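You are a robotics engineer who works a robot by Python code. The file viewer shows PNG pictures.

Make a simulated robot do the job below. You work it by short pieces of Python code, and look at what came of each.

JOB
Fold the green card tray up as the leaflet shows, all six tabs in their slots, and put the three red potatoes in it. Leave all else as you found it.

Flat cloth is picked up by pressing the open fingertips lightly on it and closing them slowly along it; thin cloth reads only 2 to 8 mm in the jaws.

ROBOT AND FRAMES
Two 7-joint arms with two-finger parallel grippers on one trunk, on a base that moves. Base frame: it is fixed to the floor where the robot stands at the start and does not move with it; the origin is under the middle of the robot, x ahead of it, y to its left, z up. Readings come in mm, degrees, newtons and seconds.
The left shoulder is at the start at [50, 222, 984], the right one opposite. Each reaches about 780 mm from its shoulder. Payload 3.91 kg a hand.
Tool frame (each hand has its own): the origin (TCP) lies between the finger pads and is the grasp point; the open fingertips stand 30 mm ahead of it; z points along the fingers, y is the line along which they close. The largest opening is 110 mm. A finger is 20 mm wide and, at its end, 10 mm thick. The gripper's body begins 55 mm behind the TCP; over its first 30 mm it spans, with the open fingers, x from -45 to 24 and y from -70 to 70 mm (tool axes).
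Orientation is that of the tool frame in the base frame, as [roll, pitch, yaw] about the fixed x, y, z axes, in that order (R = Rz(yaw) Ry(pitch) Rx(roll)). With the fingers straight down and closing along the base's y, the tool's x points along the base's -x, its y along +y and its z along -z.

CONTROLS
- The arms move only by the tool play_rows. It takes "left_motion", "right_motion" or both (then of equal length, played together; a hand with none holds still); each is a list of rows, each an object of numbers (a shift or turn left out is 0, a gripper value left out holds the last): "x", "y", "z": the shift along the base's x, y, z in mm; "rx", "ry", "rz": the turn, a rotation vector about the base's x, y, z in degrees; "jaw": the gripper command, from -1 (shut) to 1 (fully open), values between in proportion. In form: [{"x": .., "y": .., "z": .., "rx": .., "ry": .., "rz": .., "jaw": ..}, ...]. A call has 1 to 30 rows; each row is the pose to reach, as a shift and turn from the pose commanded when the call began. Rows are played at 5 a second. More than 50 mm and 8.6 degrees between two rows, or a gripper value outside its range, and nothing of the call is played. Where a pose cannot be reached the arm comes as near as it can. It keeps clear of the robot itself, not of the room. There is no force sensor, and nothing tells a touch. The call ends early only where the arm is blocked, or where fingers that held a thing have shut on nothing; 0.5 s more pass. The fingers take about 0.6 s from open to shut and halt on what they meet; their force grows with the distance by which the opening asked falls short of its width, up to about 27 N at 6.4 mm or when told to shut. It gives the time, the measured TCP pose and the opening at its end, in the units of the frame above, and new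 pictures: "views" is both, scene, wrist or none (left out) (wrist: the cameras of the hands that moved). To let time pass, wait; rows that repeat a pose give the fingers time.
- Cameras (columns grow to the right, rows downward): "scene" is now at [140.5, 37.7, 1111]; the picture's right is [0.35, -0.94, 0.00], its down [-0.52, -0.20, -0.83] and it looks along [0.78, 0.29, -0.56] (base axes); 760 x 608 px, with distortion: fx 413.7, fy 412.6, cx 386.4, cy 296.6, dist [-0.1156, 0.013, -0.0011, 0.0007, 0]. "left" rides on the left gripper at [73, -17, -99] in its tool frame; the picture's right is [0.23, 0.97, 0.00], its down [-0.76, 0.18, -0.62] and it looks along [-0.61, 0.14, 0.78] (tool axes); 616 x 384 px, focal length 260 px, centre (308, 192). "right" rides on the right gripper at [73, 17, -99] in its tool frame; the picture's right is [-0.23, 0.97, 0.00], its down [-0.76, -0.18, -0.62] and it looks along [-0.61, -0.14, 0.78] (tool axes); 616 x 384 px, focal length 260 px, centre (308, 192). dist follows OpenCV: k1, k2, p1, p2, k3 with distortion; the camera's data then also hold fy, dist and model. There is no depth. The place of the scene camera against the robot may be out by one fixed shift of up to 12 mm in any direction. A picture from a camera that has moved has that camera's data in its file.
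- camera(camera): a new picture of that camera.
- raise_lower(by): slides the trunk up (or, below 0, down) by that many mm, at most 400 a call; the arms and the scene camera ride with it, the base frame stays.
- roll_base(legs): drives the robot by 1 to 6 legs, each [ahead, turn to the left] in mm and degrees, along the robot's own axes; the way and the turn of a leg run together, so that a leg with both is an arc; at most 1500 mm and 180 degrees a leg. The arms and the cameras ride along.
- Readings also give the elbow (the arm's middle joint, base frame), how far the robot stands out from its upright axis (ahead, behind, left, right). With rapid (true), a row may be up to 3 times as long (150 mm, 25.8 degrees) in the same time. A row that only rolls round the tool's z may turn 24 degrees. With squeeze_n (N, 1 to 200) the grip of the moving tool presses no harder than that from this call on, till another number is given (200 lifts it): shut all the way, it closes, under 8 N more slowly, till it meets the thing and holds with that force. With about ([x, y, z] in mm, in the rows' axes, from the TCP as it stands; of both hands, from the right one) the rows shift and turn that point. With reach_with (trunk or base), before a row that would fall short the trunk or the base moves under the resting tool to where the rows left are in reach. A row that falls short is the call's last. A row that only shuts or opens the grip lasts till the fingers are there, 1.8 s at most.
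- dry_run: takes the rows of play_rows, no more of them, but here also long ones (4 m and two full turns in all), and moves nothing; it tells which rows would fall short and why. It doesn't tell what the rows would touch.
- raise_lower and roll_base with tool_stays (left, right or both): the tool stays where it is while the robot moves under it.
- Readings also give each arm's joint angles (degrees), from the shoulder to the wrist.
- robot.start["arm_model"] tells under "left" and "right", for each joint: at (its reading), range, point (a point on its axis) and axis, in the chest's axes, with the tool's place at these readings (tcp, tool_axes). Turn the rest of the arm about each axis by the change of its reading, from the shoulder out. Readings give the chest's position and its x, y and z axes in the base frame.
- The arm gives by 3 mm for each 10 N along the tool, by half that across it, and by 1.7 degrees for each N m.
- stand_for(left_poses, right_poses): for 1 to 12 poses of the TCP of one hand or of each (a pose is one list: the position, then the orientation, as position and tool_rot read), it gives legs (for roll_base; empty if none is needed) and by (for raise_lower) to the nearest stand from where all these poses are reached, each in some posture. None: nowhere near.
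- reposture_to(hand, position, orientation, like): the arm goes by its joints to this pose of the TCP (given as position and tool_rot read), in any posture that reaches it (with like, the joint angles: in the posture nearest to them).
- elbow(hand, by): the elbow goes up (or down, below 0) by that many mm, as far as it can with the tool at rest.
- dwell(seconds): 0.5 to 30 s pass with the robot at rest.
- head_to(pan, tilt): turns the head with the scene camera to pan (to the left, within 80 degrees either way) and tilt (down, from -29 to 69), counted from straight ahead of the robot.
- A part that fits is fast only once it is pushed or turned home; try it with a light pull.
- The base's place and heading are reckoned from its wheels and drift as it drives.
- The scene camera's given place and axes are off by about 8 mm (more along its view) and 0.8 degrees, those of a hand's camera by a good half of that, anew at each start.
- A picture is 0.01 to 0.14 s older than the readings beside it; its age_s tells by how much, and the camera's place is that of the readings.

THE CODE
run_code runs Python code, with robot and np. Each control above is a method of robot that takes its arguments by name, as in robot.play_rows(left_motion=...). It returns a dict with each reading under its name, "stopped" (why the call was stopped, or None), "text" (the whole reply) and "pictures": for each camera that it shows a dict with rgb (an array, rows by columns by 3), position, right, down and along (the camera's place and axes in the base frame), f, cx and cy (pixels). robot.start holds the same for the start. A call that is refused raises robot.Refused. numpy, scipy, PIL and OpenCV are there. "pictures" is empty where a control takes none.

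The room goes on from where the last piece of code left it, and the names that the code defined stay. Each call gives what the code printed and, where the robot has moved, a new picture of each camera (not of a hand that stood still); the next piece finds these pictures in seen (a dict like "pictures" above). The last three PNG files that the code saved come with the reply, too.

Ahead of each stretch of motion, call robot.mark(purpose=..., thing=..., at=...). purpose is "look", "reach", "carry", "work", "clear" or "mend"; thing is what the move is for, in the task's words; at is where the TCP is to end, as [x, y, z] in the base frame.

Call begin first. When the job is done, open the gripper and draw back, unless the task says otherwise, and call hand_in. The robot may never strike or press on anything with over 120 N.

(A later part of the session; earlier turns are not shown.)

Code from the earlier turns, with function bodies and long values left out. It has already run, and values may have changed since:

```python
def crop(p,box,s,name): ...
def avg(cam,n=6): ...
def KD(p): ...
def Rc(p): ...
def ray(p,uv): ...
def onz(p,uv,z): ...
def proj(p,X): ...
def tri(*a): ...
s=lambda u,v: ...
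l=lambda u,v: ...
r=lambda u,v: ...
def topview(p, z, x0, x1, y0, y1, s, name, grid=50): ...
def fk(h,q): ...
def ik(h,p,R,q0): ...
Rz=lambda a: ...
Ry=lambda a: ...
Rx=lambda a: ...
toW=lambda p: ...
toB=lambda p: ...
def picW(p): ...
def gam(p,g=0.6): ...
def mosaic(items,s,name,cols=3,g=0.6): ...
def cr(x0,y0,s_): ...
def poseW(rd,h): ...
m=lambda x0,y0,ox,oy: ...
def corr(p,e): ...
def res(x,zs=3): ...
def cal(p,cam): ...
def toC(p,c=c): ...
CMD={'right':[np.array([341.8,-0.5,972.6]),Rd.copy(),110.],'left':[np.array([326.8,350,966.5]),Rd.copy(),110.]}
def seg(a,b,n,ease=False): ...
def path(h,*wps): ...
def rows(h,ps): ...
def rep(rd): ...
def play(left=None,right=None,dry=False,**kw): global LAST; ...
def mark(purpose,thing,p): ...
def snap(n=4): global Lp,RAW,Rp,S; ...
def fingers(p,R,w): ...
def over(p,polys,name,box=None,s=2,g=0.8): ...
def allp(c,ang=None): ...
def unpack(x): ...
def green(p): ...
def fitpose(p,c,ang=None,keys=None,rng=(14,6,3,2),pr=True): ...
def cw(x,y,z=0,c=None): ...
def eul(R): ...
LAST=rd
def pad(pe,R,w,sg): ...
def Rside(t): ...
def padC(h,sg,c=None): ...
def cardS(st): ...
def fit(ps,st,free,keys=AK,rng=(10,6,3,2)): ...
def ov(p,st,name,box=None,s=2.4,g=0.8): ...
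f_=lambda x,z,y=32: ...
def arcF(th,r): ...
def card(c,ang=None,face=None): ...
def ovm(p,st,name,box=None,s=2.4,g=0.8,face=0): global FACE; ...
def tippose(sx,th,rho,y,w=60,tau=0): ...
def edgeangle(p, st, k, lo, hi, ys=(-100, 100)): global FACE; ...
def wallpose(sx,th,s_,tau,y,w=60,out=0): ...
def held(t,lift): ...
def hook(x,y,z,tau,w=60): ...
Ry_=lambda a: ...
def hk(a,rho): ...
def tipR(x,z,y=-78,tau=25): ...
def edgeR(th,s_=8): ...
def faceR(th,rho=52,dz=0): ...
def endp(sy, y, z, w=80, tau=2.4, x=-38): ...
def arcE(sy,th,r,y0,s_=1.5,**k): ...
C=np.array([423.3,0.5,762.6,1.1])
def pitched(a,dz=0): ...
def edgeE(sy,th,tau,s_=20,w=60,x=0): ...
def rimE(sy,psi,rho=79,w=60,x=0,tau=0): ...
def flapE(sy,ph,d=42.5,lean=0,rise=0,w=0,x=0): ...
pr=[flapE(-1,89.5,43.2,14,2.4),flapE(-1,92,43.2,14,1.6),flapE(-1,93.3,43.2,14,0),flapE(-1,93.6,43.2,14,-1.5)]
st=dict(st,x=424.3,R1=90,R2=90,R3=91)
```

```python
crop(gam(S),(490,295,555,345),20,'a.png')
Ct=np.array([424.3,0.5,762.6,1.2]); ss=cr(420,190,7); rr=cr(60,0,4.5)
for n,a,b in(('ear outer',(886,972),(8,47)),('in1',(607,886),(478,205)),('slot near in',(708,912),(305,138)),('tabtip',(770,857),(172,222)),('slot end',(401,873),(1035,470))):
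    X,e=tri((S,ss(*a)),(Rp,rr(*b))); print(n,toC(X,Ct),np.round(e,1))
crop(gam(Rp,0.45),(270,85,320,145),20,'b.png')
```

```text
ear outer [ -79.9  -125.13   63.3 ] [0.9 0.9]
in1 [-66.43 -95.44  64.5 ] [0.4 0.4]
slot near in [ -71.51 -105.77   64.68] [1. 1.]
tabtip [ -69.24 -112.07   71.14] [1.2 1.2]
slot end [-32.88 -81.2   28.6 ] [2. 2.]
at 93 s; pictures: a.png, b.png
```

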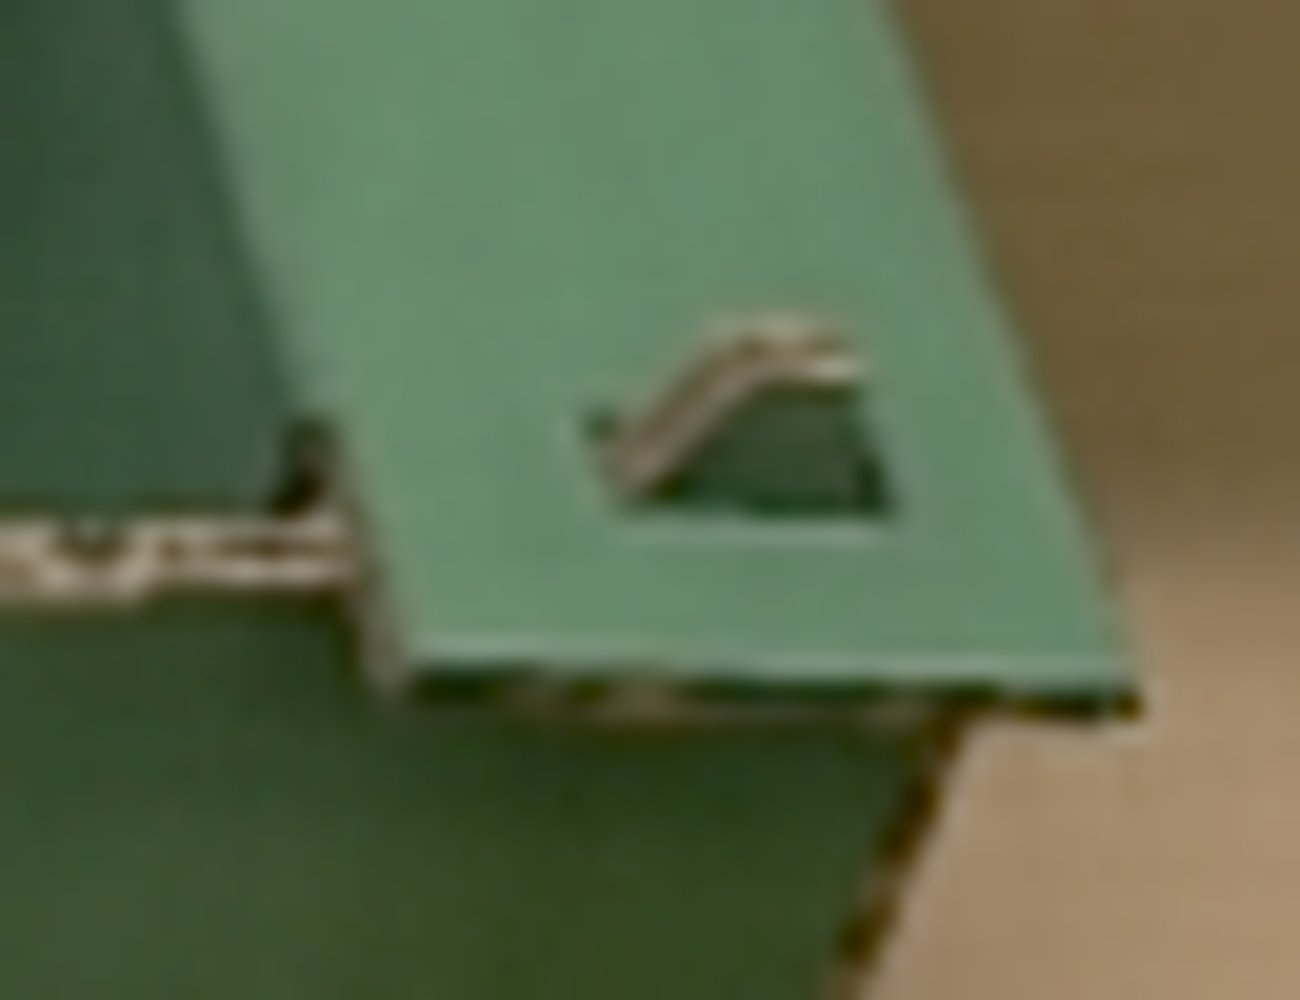

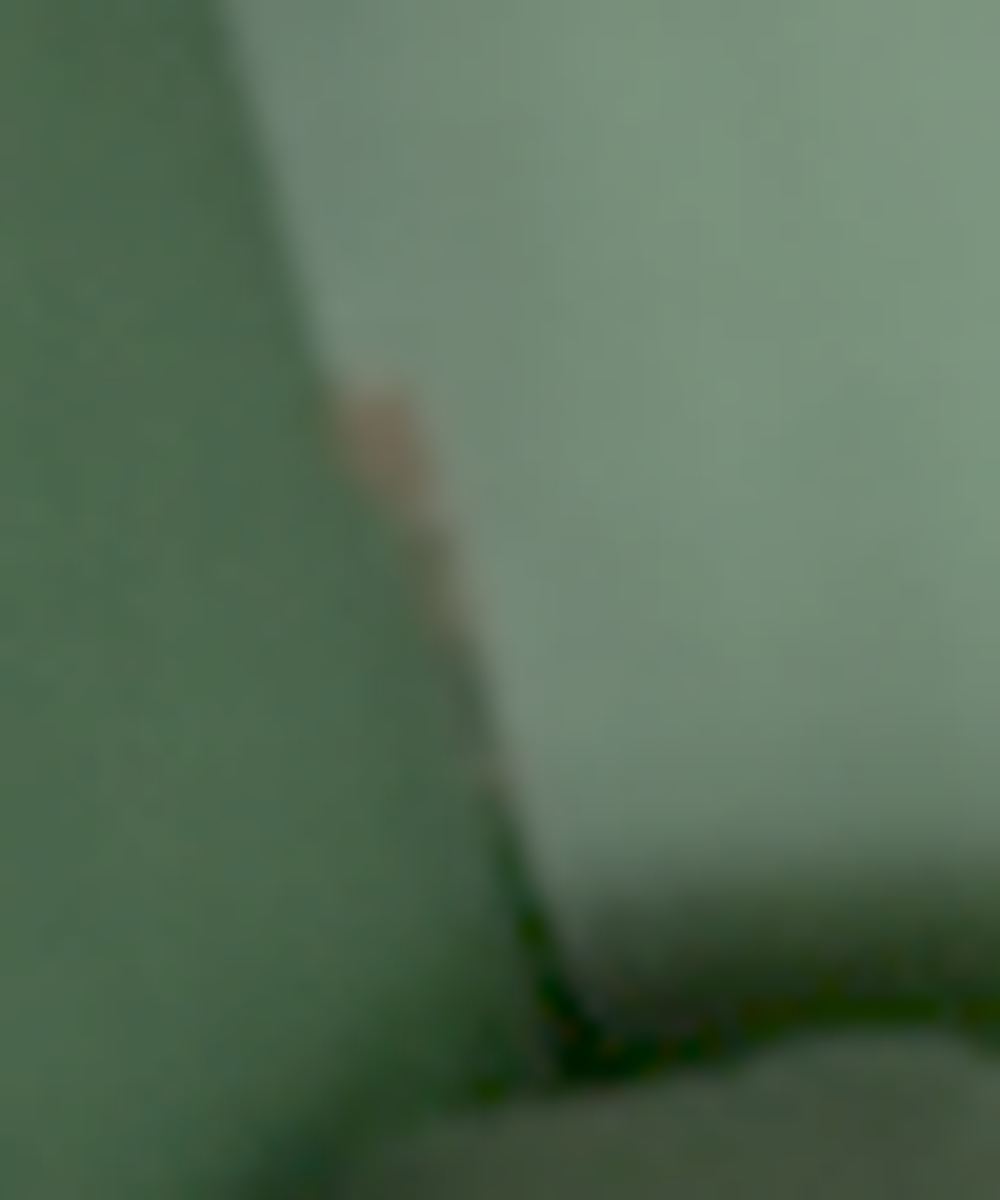

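```python
Sprev,Rprev=S,Rp
pr=[flapE(-1,93.8,43.2,14,-3.5),flapE(-1,94,43.2,14,-5.5),flapE(-1,94,43.2,14,-7.5)]
mark('work','right inner flap of the tray',pr[-1][0]); rd=play(right=pr); snap(6)
print(padC('right',-1),Rp['position']-Rprev['position'])
crop(gam(S),(490,295,555,345),16,'a.png'); crop(gam(Rp,0.5),(60,0,380,260),4.5,'b.png')
```

```text
left [351.24  81.42 793.4 ] err [-0.1   0.17  7.1 ] rot [-0.2 -0.2  0. ] w 2.1 [ 94.  33. -95. 119.  92. -86.  -3.]
right [425.72 -77.89 802.2 ] err [ 0.9   0.88 -0.08] rot [-0.   0.   0.2] w 0.2 [ 101.   19. -103.   96.  -84.   93. -106.]
t 93.8 stopped None chest [ -1.12   0.44 984.4 ]
[  0.94 -85.78  10.52] [-0.91 -0.95 -6.3 ]
at 94 s; pictures: scene, right, a.png, b.png
```

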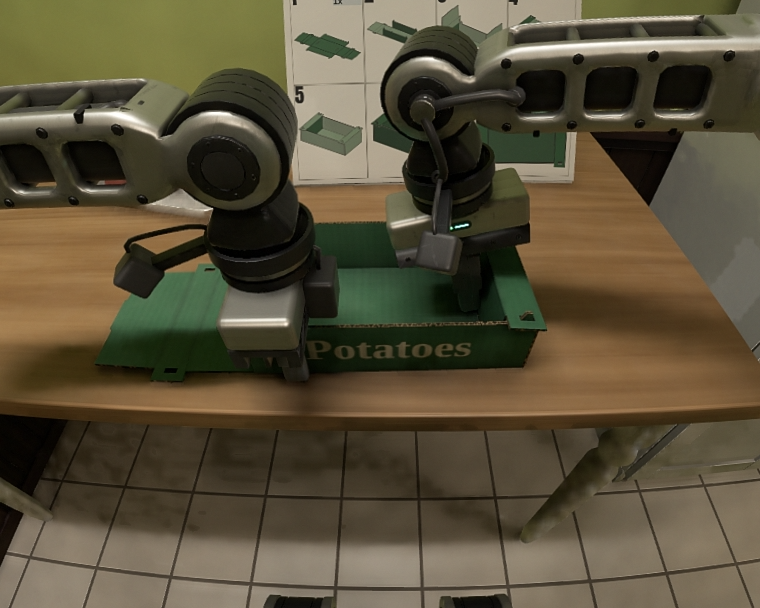

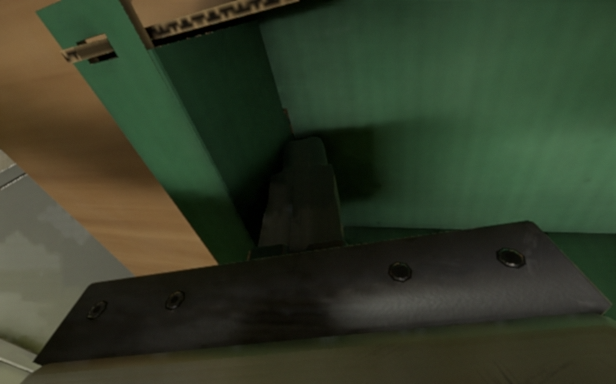

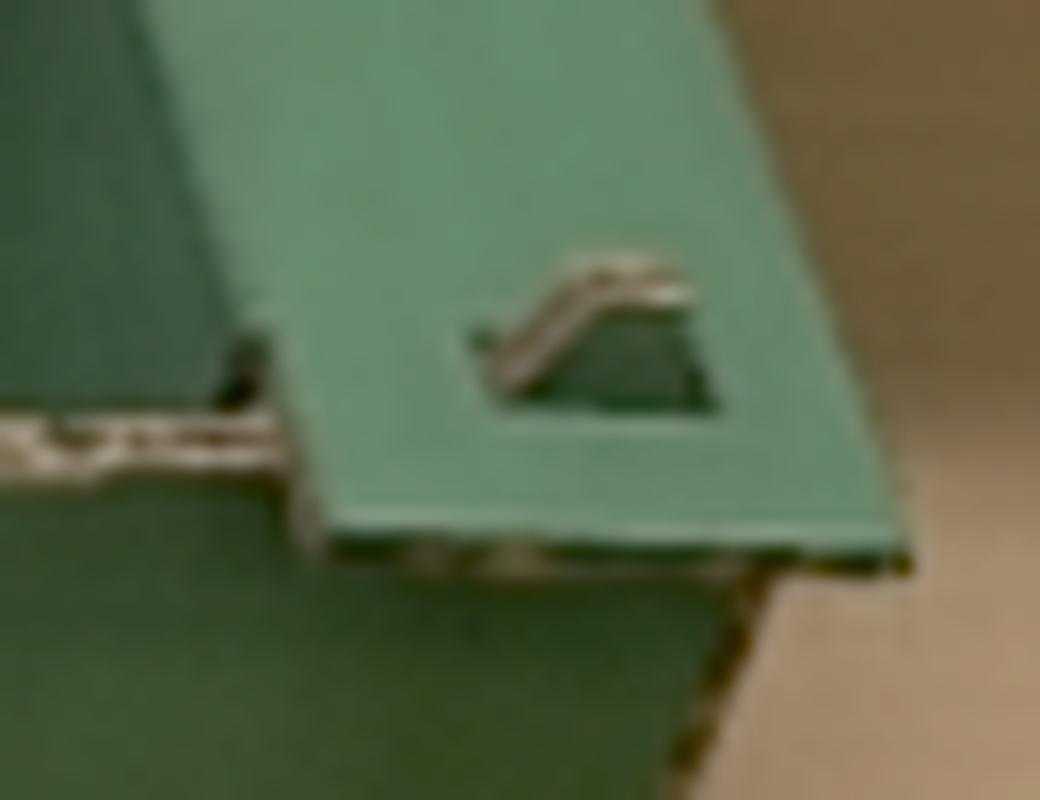

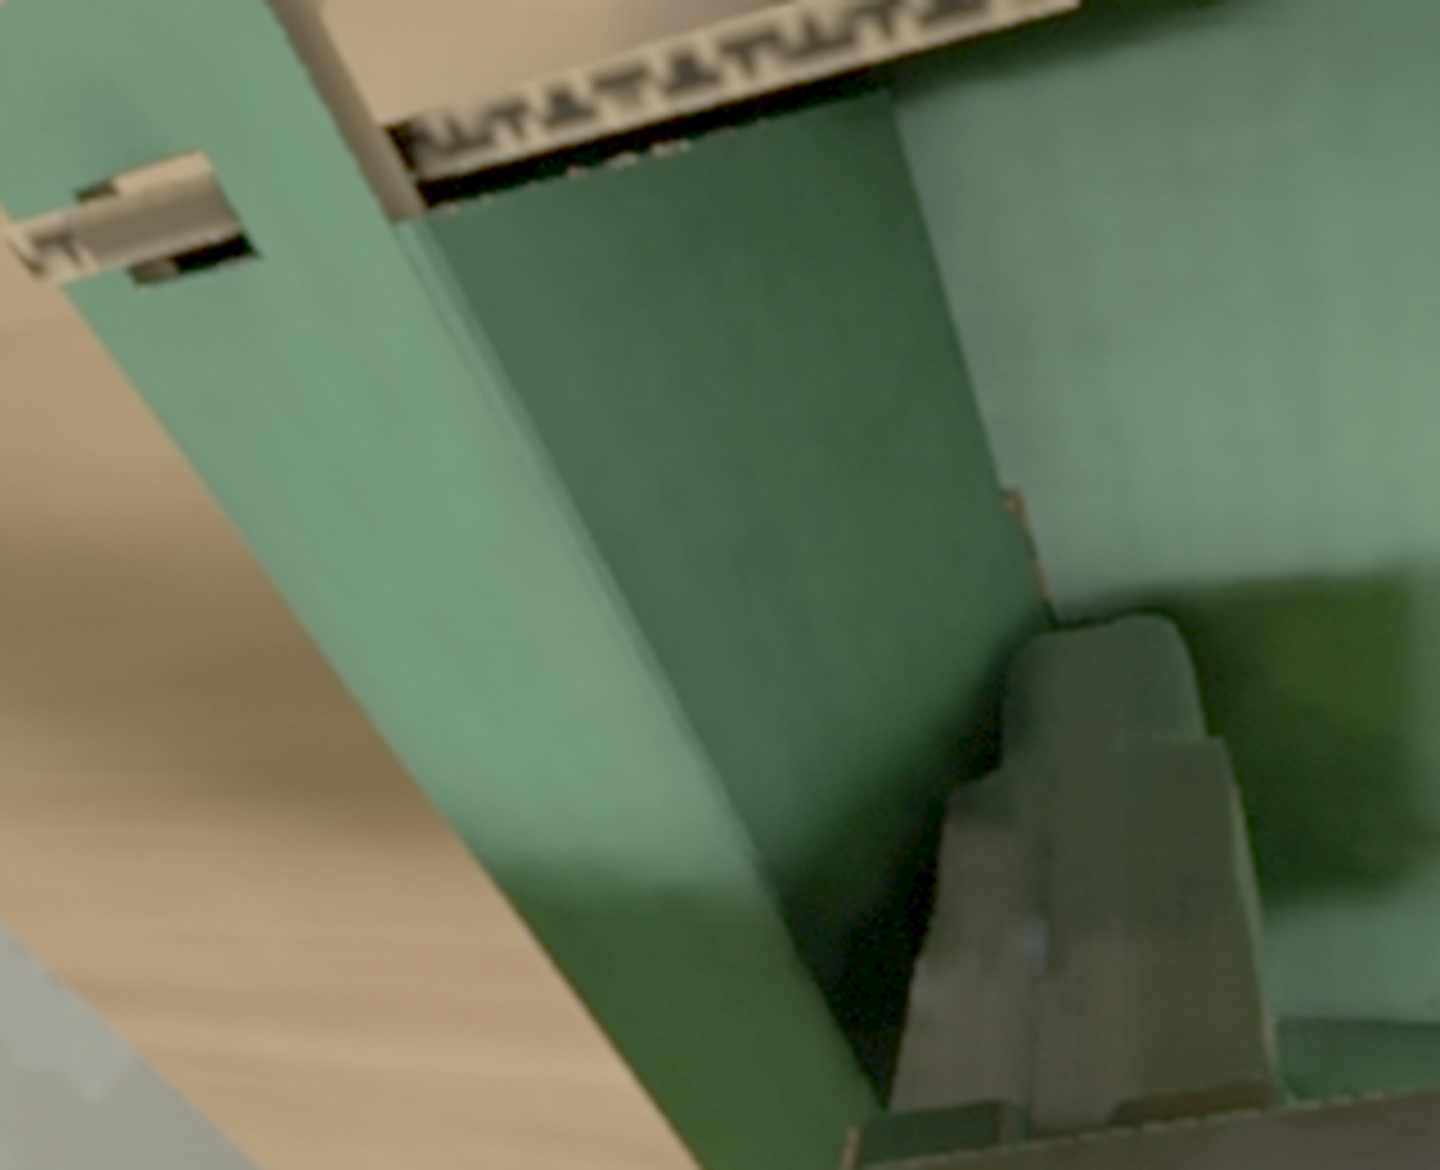

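```python
p,R=poseW(LAST,'right')
def ontool(pic,uv,x=10):
    o,d=ray(pic,uv); o=R.T@(o-p); d=R.T@d; return o+d*(x-o[0])/d[0]
for n,uv in dict(tipL=(684,350),tipR=(770,340),mid=(726,334),stepLi=(681,412),stepLo=(652,422),stepRi=(781,394),stepRo=(797,398),topL=(622,592),topR=(826,577)).items(): print(n,ontool(Rp,np.array(uv)/2.4))
for n,uv,z in(('in1',(392,222),66.8),('flaptop',(425,217),65.3),('flapbot',(890,88),3),('slot',(1018,490),0),('tabbot',(1040,590),0)): print(n,toC(onz(Rp,rr(*uv),762.6+z),C))
print(toC(Rp['position'],C),toC(CMD['right'][0],C))
```

```text
tipL [10.   -7.52 28.35]
tipR [10.   11.5  25.05]
mid [10.    1.85 31.93]
stepLi [10.   -6.25  3.68]
stepLo [ 10.   -11.75   2.12]
stepRi [10.   12.76  3.44]
stepRo [10.   15.55  1.14]
topL [ 10.   -11.23 -38.36]
topR [ 10.    16.29 -40.87]
in1 [-67.18 -94.66  66.8 ]
flaptop [-66.95 -93.81  65.3 ]
flapbot [-64.29 -92.69   3.  ]
slot [-23.26 -92.34   0.  ]
tabbot [-10.35 -93.09   0.  ]
[-70.45 -37.71 125.73] [ -0.   -79.29  39.68]
at 94 s; pictures: none, as the robot has not moved
```

```python
def cornerE(sy,cy,cz,lean,x=0): l_=np.radians(lean); return endp(sy,cy-9.3*np.cos(l_),cz-9.3*np.sin(l_),0,-lean,x)
pr=[cornerE(-1,95.4,20,14,-8),cornerE(-1,95.3,30,14,-19),cornerE(-1,95.5,38,14,-28),cornerE(-1,95.7,41.5,10,-32),cornerE(-1,95.8,42,5,-33),cornerE(-1,95.9,42,1.5,-33)]
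mark('work','right inner flap of the tray',pr[-1][0]); rd=play(right=pr); snap(6)
print(padC('right',-1))
crop(gam(S),(440,240,570,370),9,'a.png'); crop(gam(Rp,0.5),(120,20,440,280),4.5,'b.png')
```

```text
left [351.85  80.53 792.3 ] err [ 0.51 -0.72  6.  ] rot [-0.2 -0.3 -0.7] w 2.1 [ 94.  33. -95. 119.  92. -86.  -4.]
right [392.58 -82.83 835.3 ] err [0.62 3.1  0.95] rot [ 0.1 -0.2  0. ] w 0.2 [ 102.   31.  -96.  109.  -81.   88. -104.]
t 95.4 stopped None chest [ -1.08   0.53 984.4 ]
[-32.21 -83.56  42.71]
at 95 s; pictures: scene, right, a.png, b.png
```

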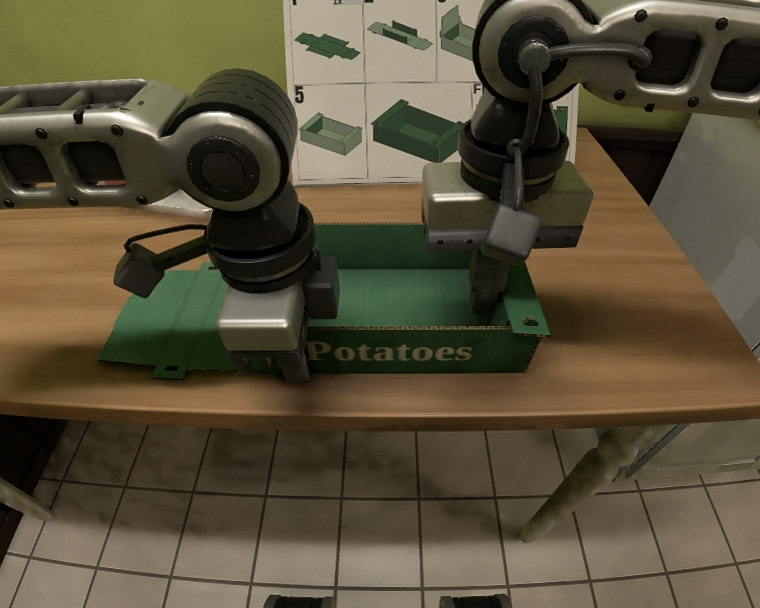

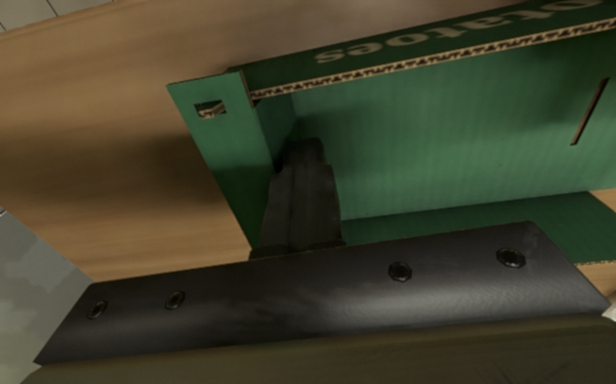

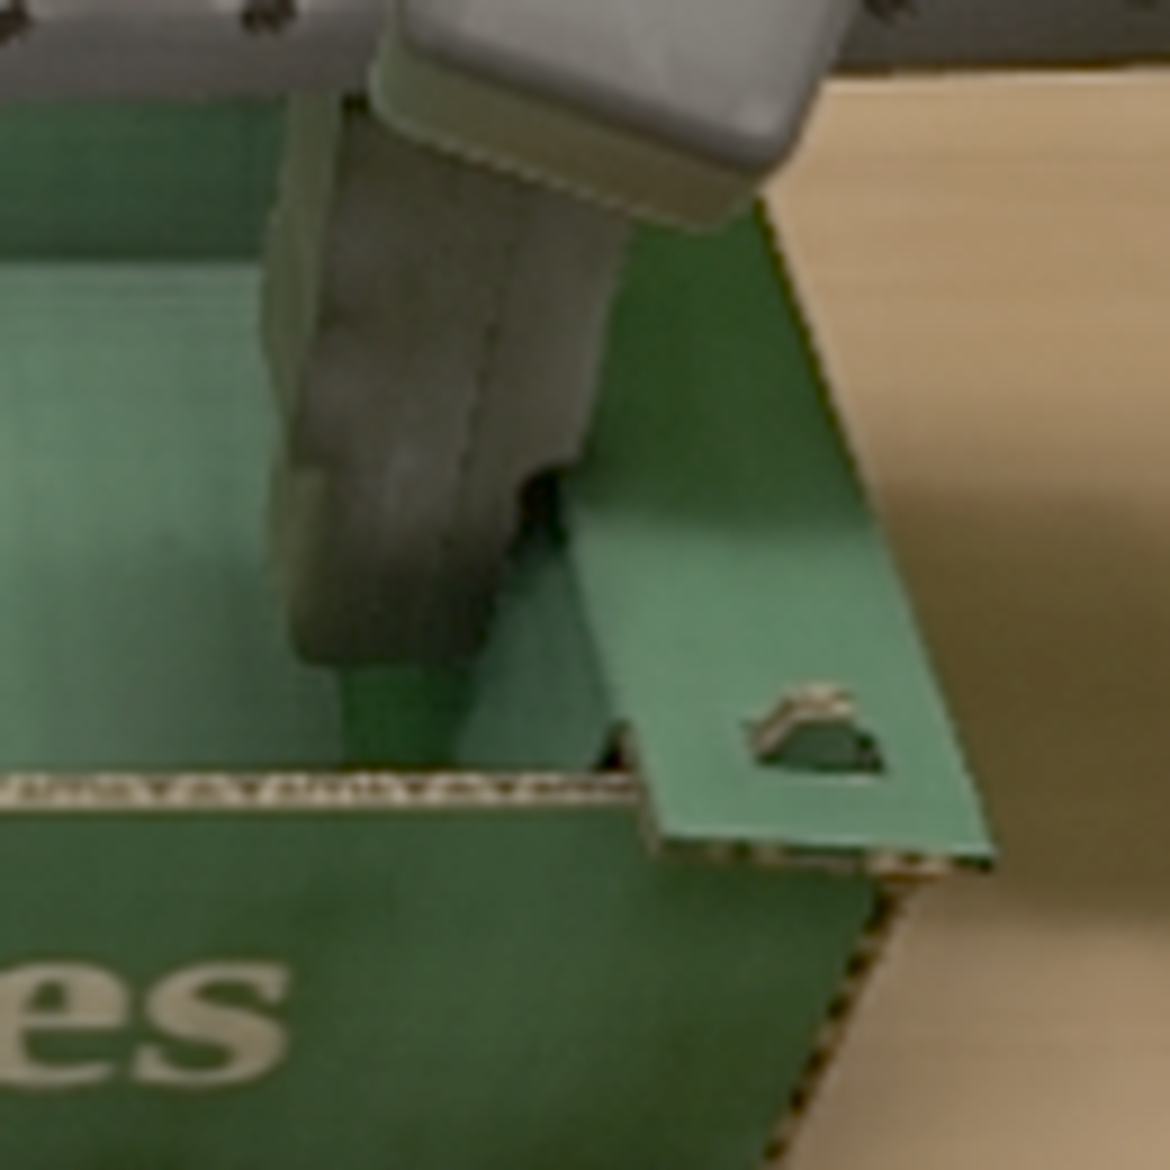

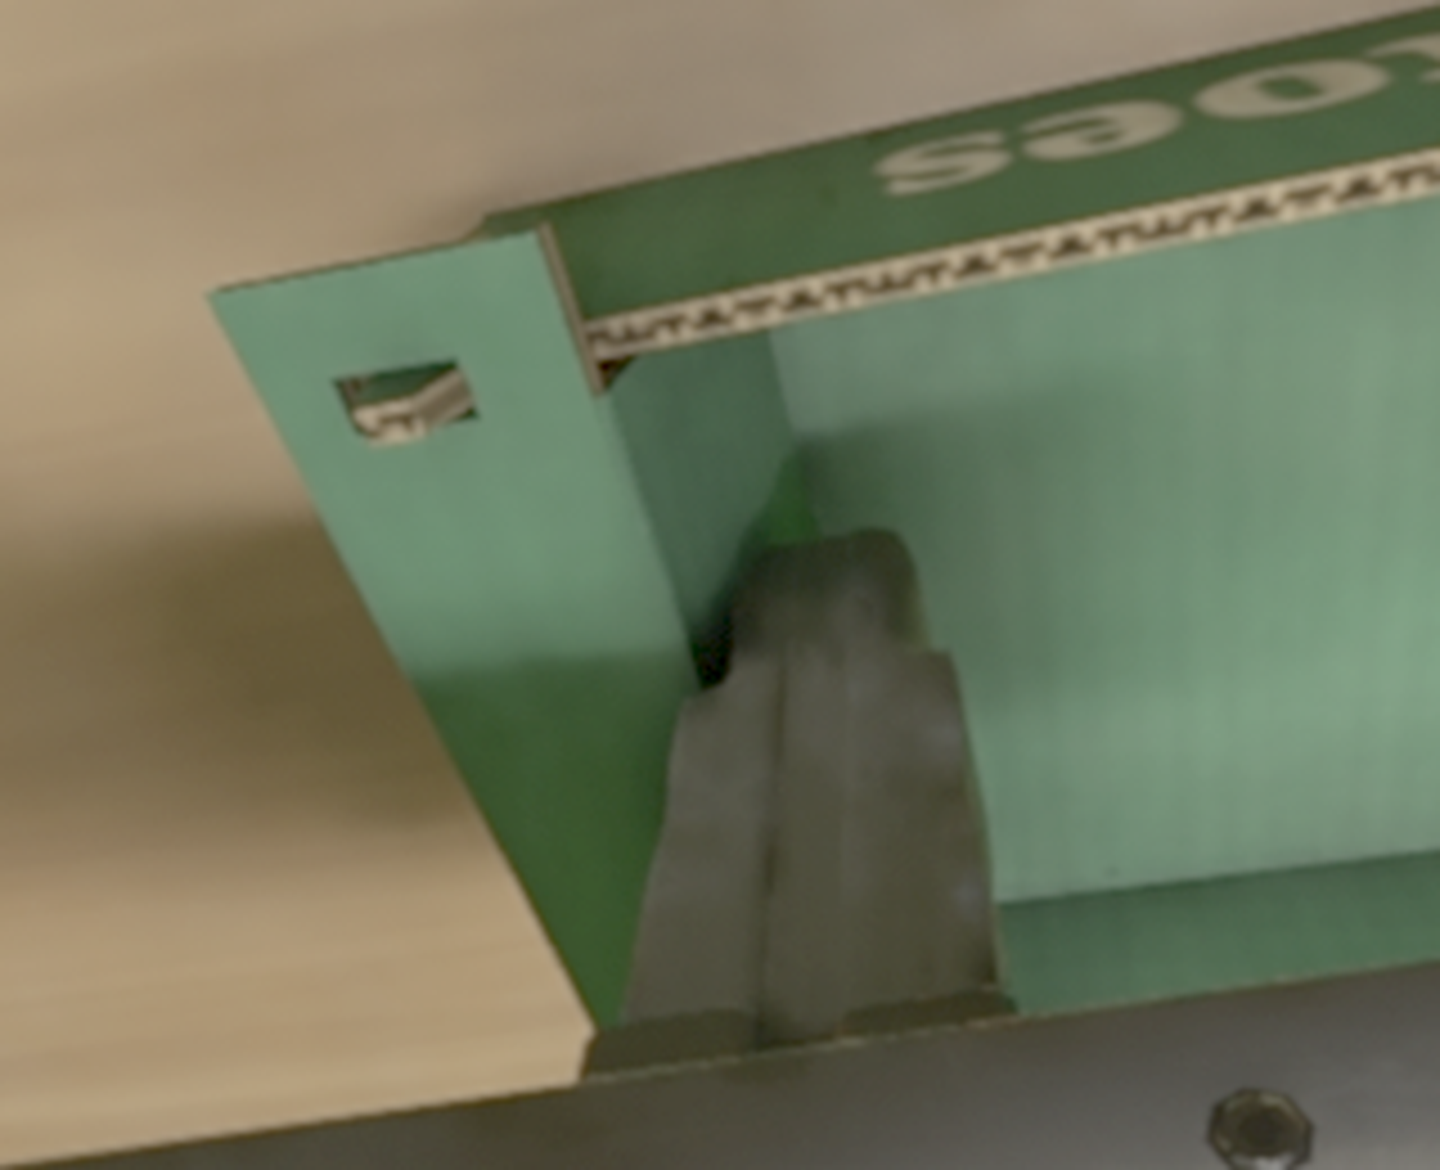

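```python
ss=cr(440,240,9); rr=cr(120,20,4.5)
for n,a,b in(('ear outer',(995,853),(209,294)),('ear inner',(664,833),(536,228)),('in1',(632,724),(598,398)),('ledge',(580,460),(680,702)),('tipI',(300,655),(908,545)),('tipO',(478,655),(738,575))):
    X,e=tri((S,ss(*a)),(Rp,rr(*b))); print(n,toC(X,C),np.round(e,1))
for n,uv,z in(('flapbot',rr(770,330),6),('flapbot',rr(818,530),6),('Lslot',(605,79),0),('Lslot',(574,144),0),('wallbot',rr(487,215),-2),('wallbot',rr(1430,8),-2)): print(n,toC(onz(Rp,uv,762.6+z),C))
st=dict(st,x=423,y=-1.7,yaw=0.2,R1=89.3,R2=83,R3=82); ovm(Rp,st,'c.png',face=-1); ovm(S,st,'a.png',(90,190,580,400),3,face=-1)
```

```text
ear outer [ -85.66 -126.01   65.12] [0.5 0.5]
ear inner [-85.51 -95.46  69.17] [0.4 0.4]
in1 [-70.87 -96.44  66.5 ] [0.5 0.5]
ledge [-39.38 -98.55  68.15] [0.3 0.3]
tipI [-38.85 -75.18  41.44] [1.1 1.1]
tipO [-35.81 -95.97  36.58] [0.3 0.3]
flapbot [-55.03 -89.4    6.  ]
flapbot [-24.84 -90.     6.  ]
Lslot [-22.13  93.38   0.  ]
Lslot [21.68 92.93  0.  ]
wallbot [ -75.32 -123.93   -2.  ]
wallbot [-72.55  -3.71  -2.  ]
at 95 s; pictures: c.png, a.png
```

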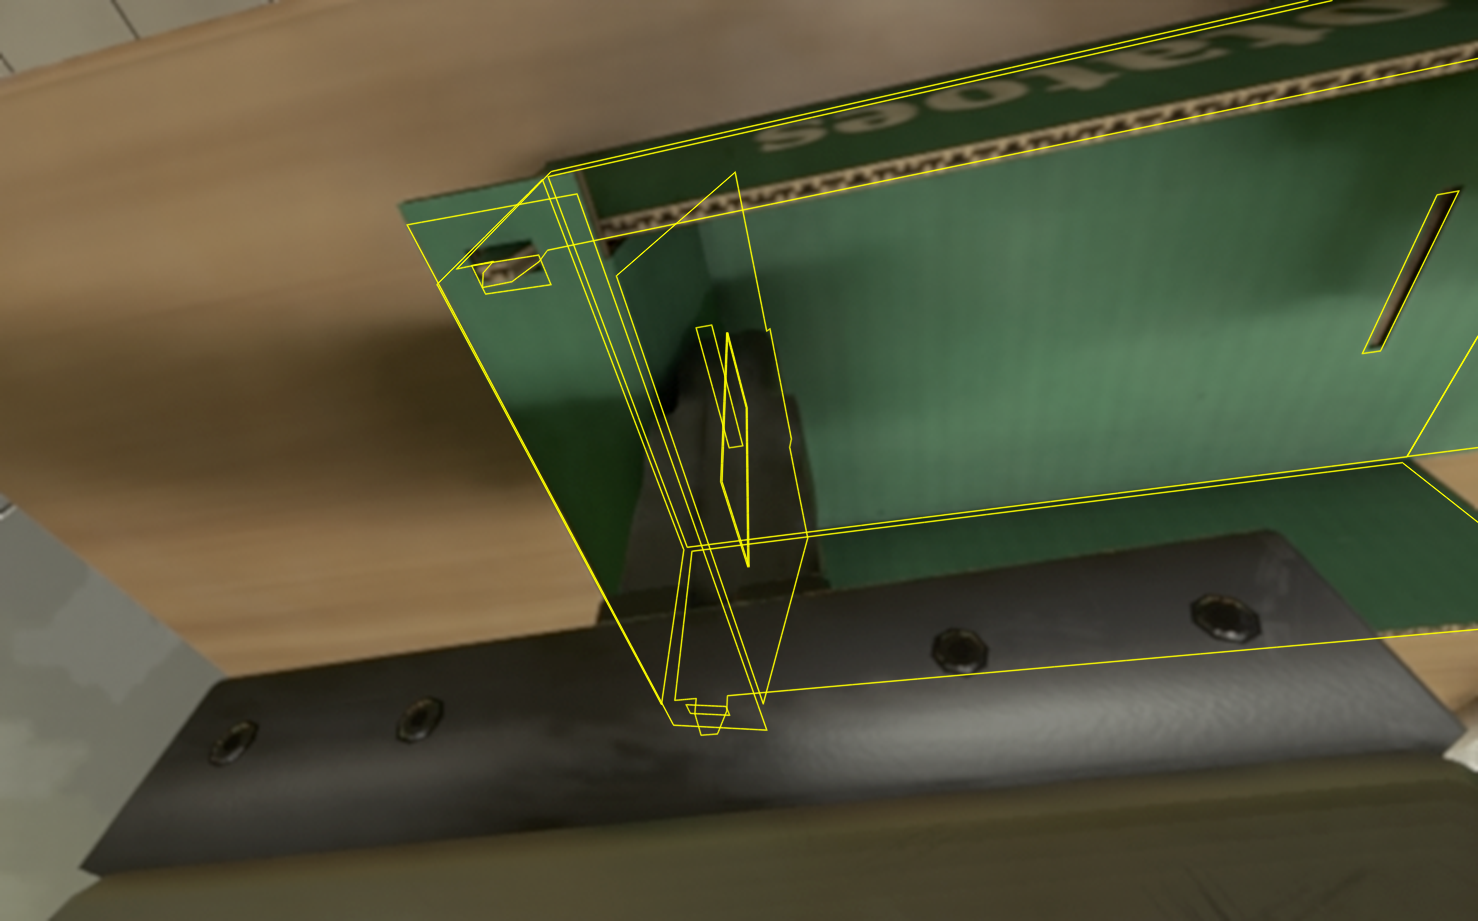

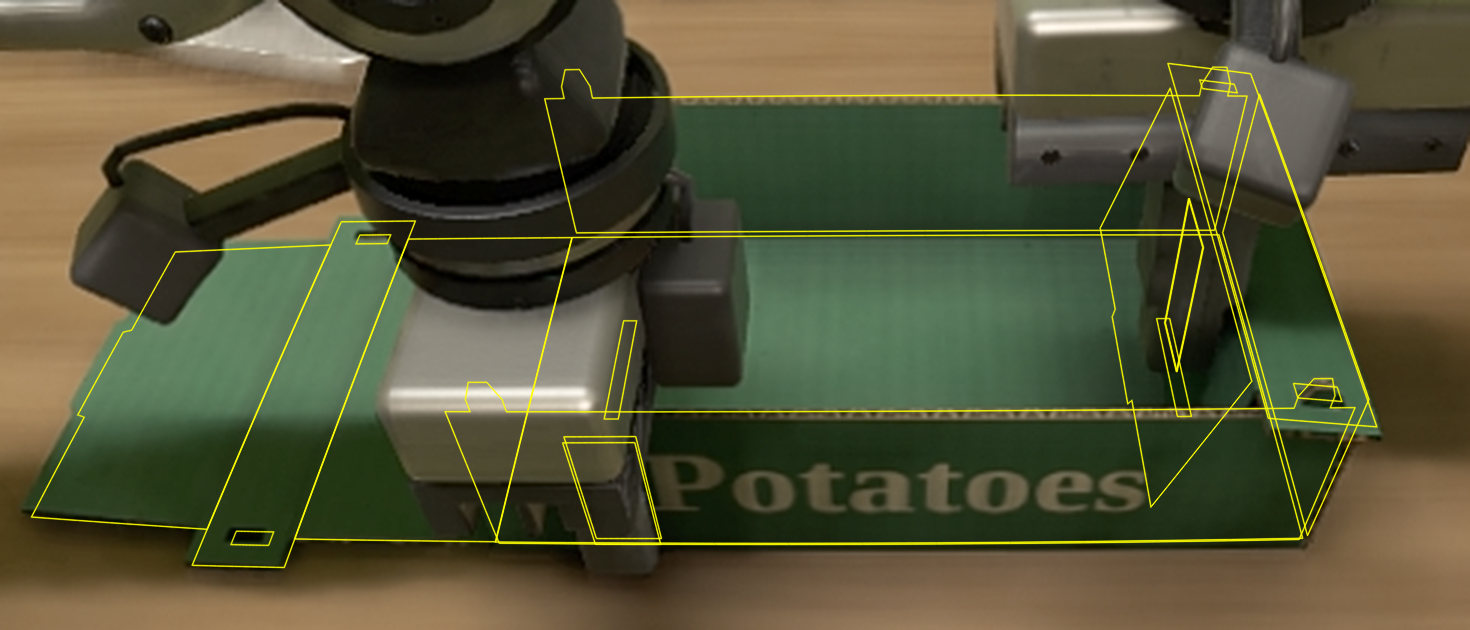

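```python
pr=[cornerE(-1,97.2,41.8,1.5,-33.5),cornerE(-1,98.2,40,1.5,-34),cornerE(-1,98.6,38,1.5,-34)]
mark('work','right inner flap of the tray',pr[-1][0]); rd=play(right=pr); snap(6)
print(padC('right',-1))
crop(gam(S),(440,240,570,370),9,'a.png'); crop(gam(Rp,0.5),(120,20,440,280),4.5,'b.png')
```

```text
left [351.85  80.53 792.3 ] err [ 0.51 -0.72  6.  ] rot [-0.2 -0.3 -0.7] w 2.1 [ 94.  33. -95. 119.  92. -86.  -4.]
right [390.73 -85.87 833.2 ] err [-0.28  2.79  2.85] rot [ 0.31 -0.49  0.  ] w 0.2 [ 102.   31.  -96.  110.  -81.   88. -103.]
t 96.2 stopped None chest [ -1.17   0.57 984.5 ]
[-33.96 -86.45  40.61]
at 96 s; pictures: scene, a.png, b.png
```

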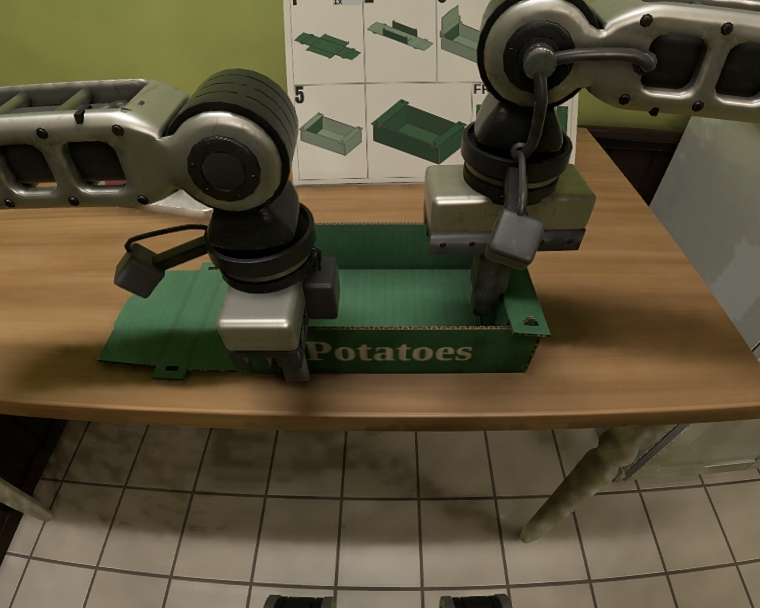

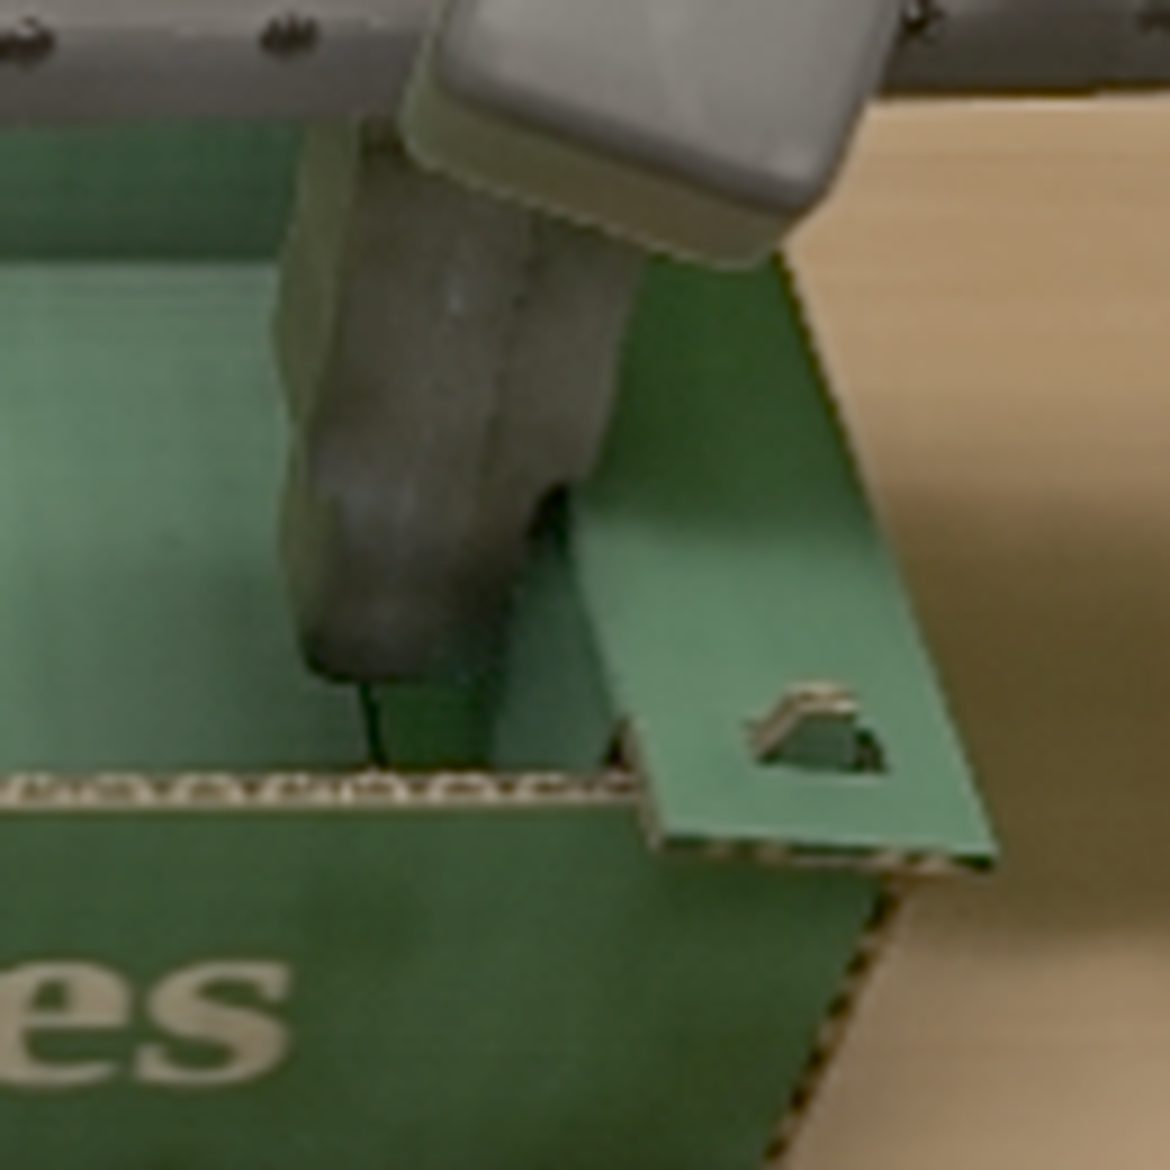

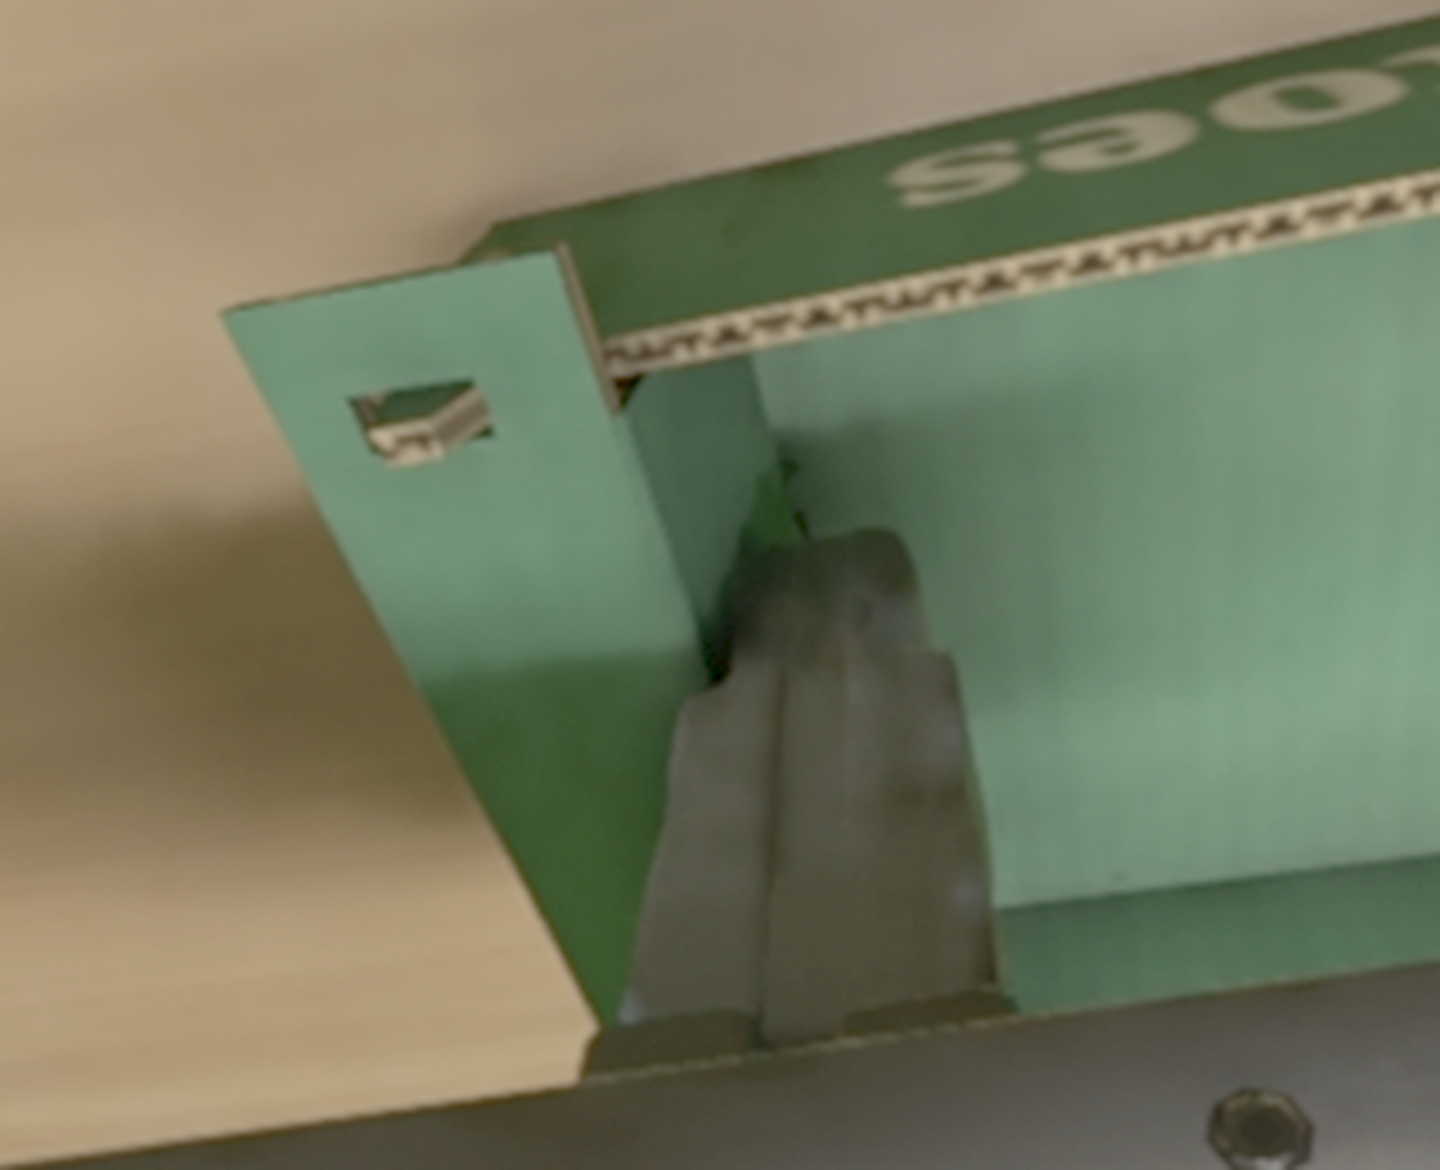

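```python
import inspect
print(CMD)
snap(1)
crop(S,(340,200,600,400),4,'a.png')
crop(Rp,(0,0,616,384),2,'b.png')
crop(Lp,(0,0,616,384),2,'c.png')
```

```text
{'right': [array([391.01, -88.65, 830.35]), array([[-1.  , -0.02,  0.  ],
       [-0.02,  1.  , -0.03],
       [ 0.  , -0.03, -1.  ]]), 0], 'left': [array([351.34,  81.25, 786.3 ]), array([[-0.02,  1.  ,  0.  ],
       [ 1.  ,  0.02,  0.  ],
       [ 0.  ,  0.  , -1.  ]]), 0]}
at 96 s; pictures: a.png, b.png, c.png
```

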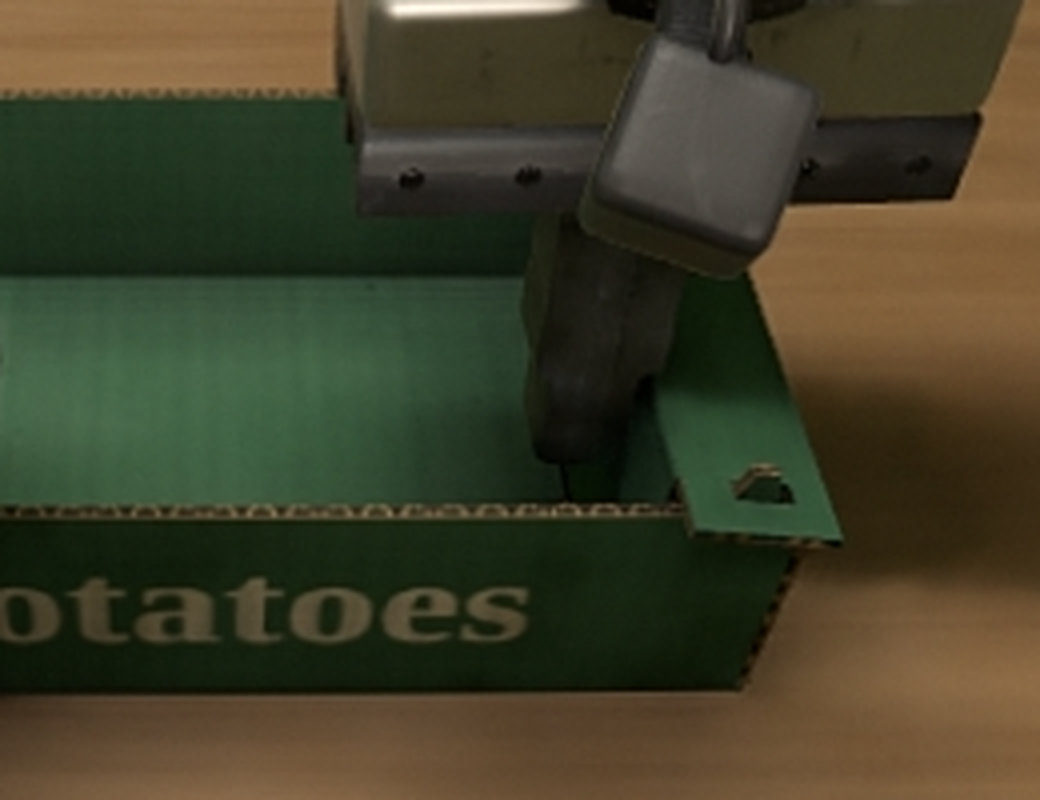

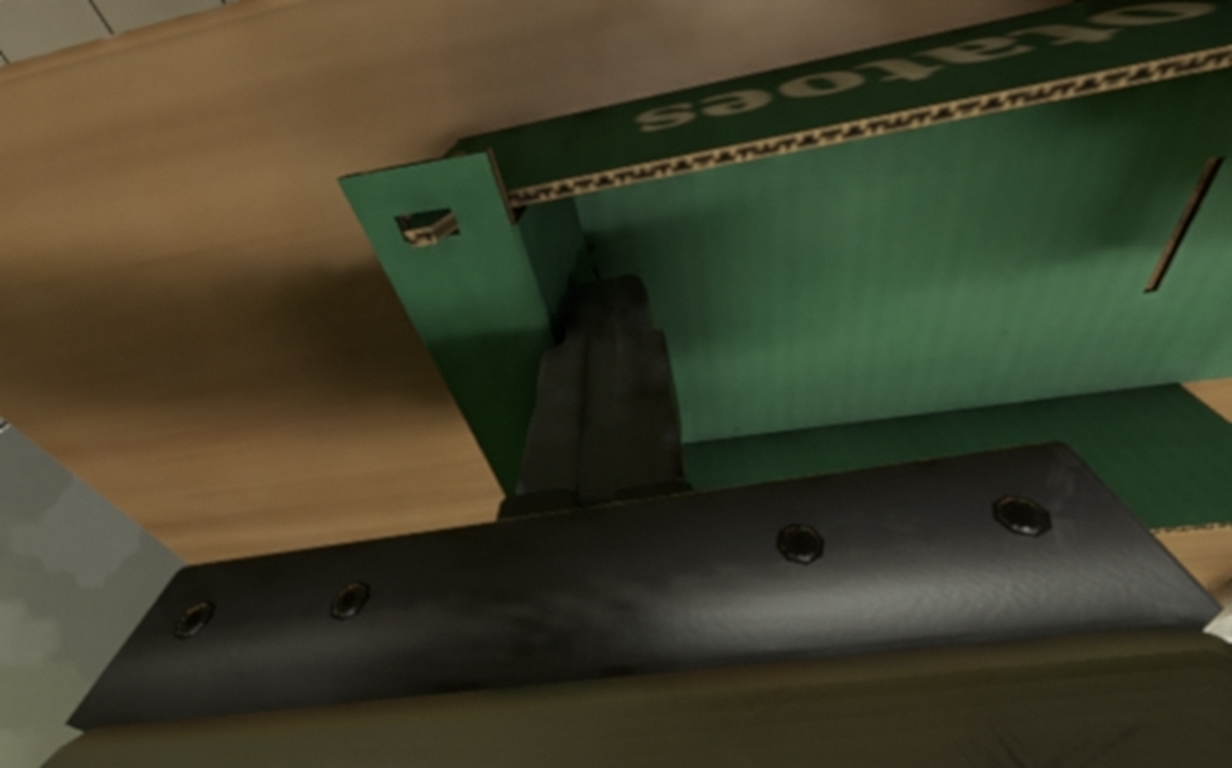

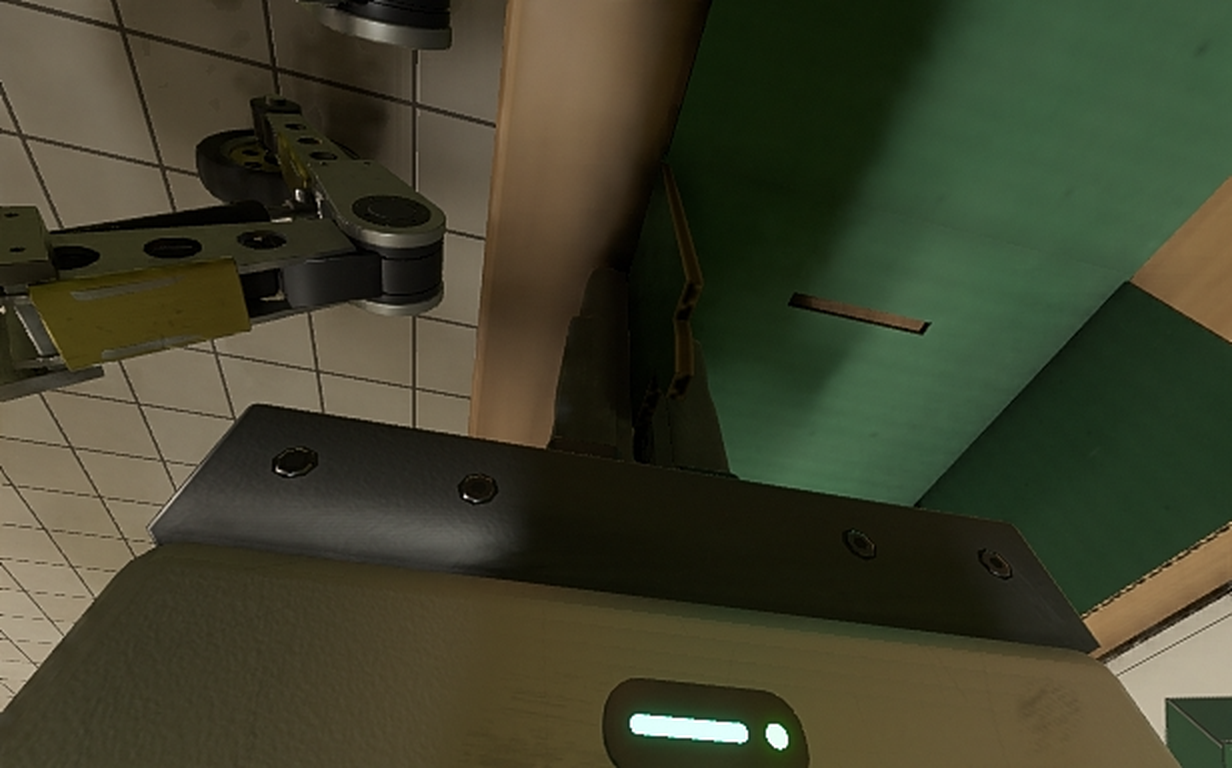

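```python
crop(S,(440,240,570,370),9,'a0.png')
g=cornerE(-1,98.6,34,1.5,-34)
mark('work','right flap tab of the tray',g[0])
play(right=path('right',(g,4)))
snap(4)
crop(S,(440,240,570,370),9,'a.png')
crop(gam(Rp,0.6),(120,20,440,280),4.5,'b.png')
print(padC('right',-1))
```

```text
left [351.82  80.44 792.3 ] err [ 0.48 -0.81  6.  ] rot [-0.2 -0.3 -0.7] w 2.1 [ 94.  32. -95. 119.  92. -86.  -4.]
right [390.57 -87.63 830.5 ] err [-0.44  1.02  4.15] rot [ 0.01 -0.5  -0.  ] w 0.2 [ 101.   31.  -96.  110.  -82.   88. -103.]
t 97.3 stopped None chest [ -0.83  -0.21 984.4 ]
[-34.16 -88.37  37.91]
at 97 s; pictures: scene, a0.png, a.png, b.png
```

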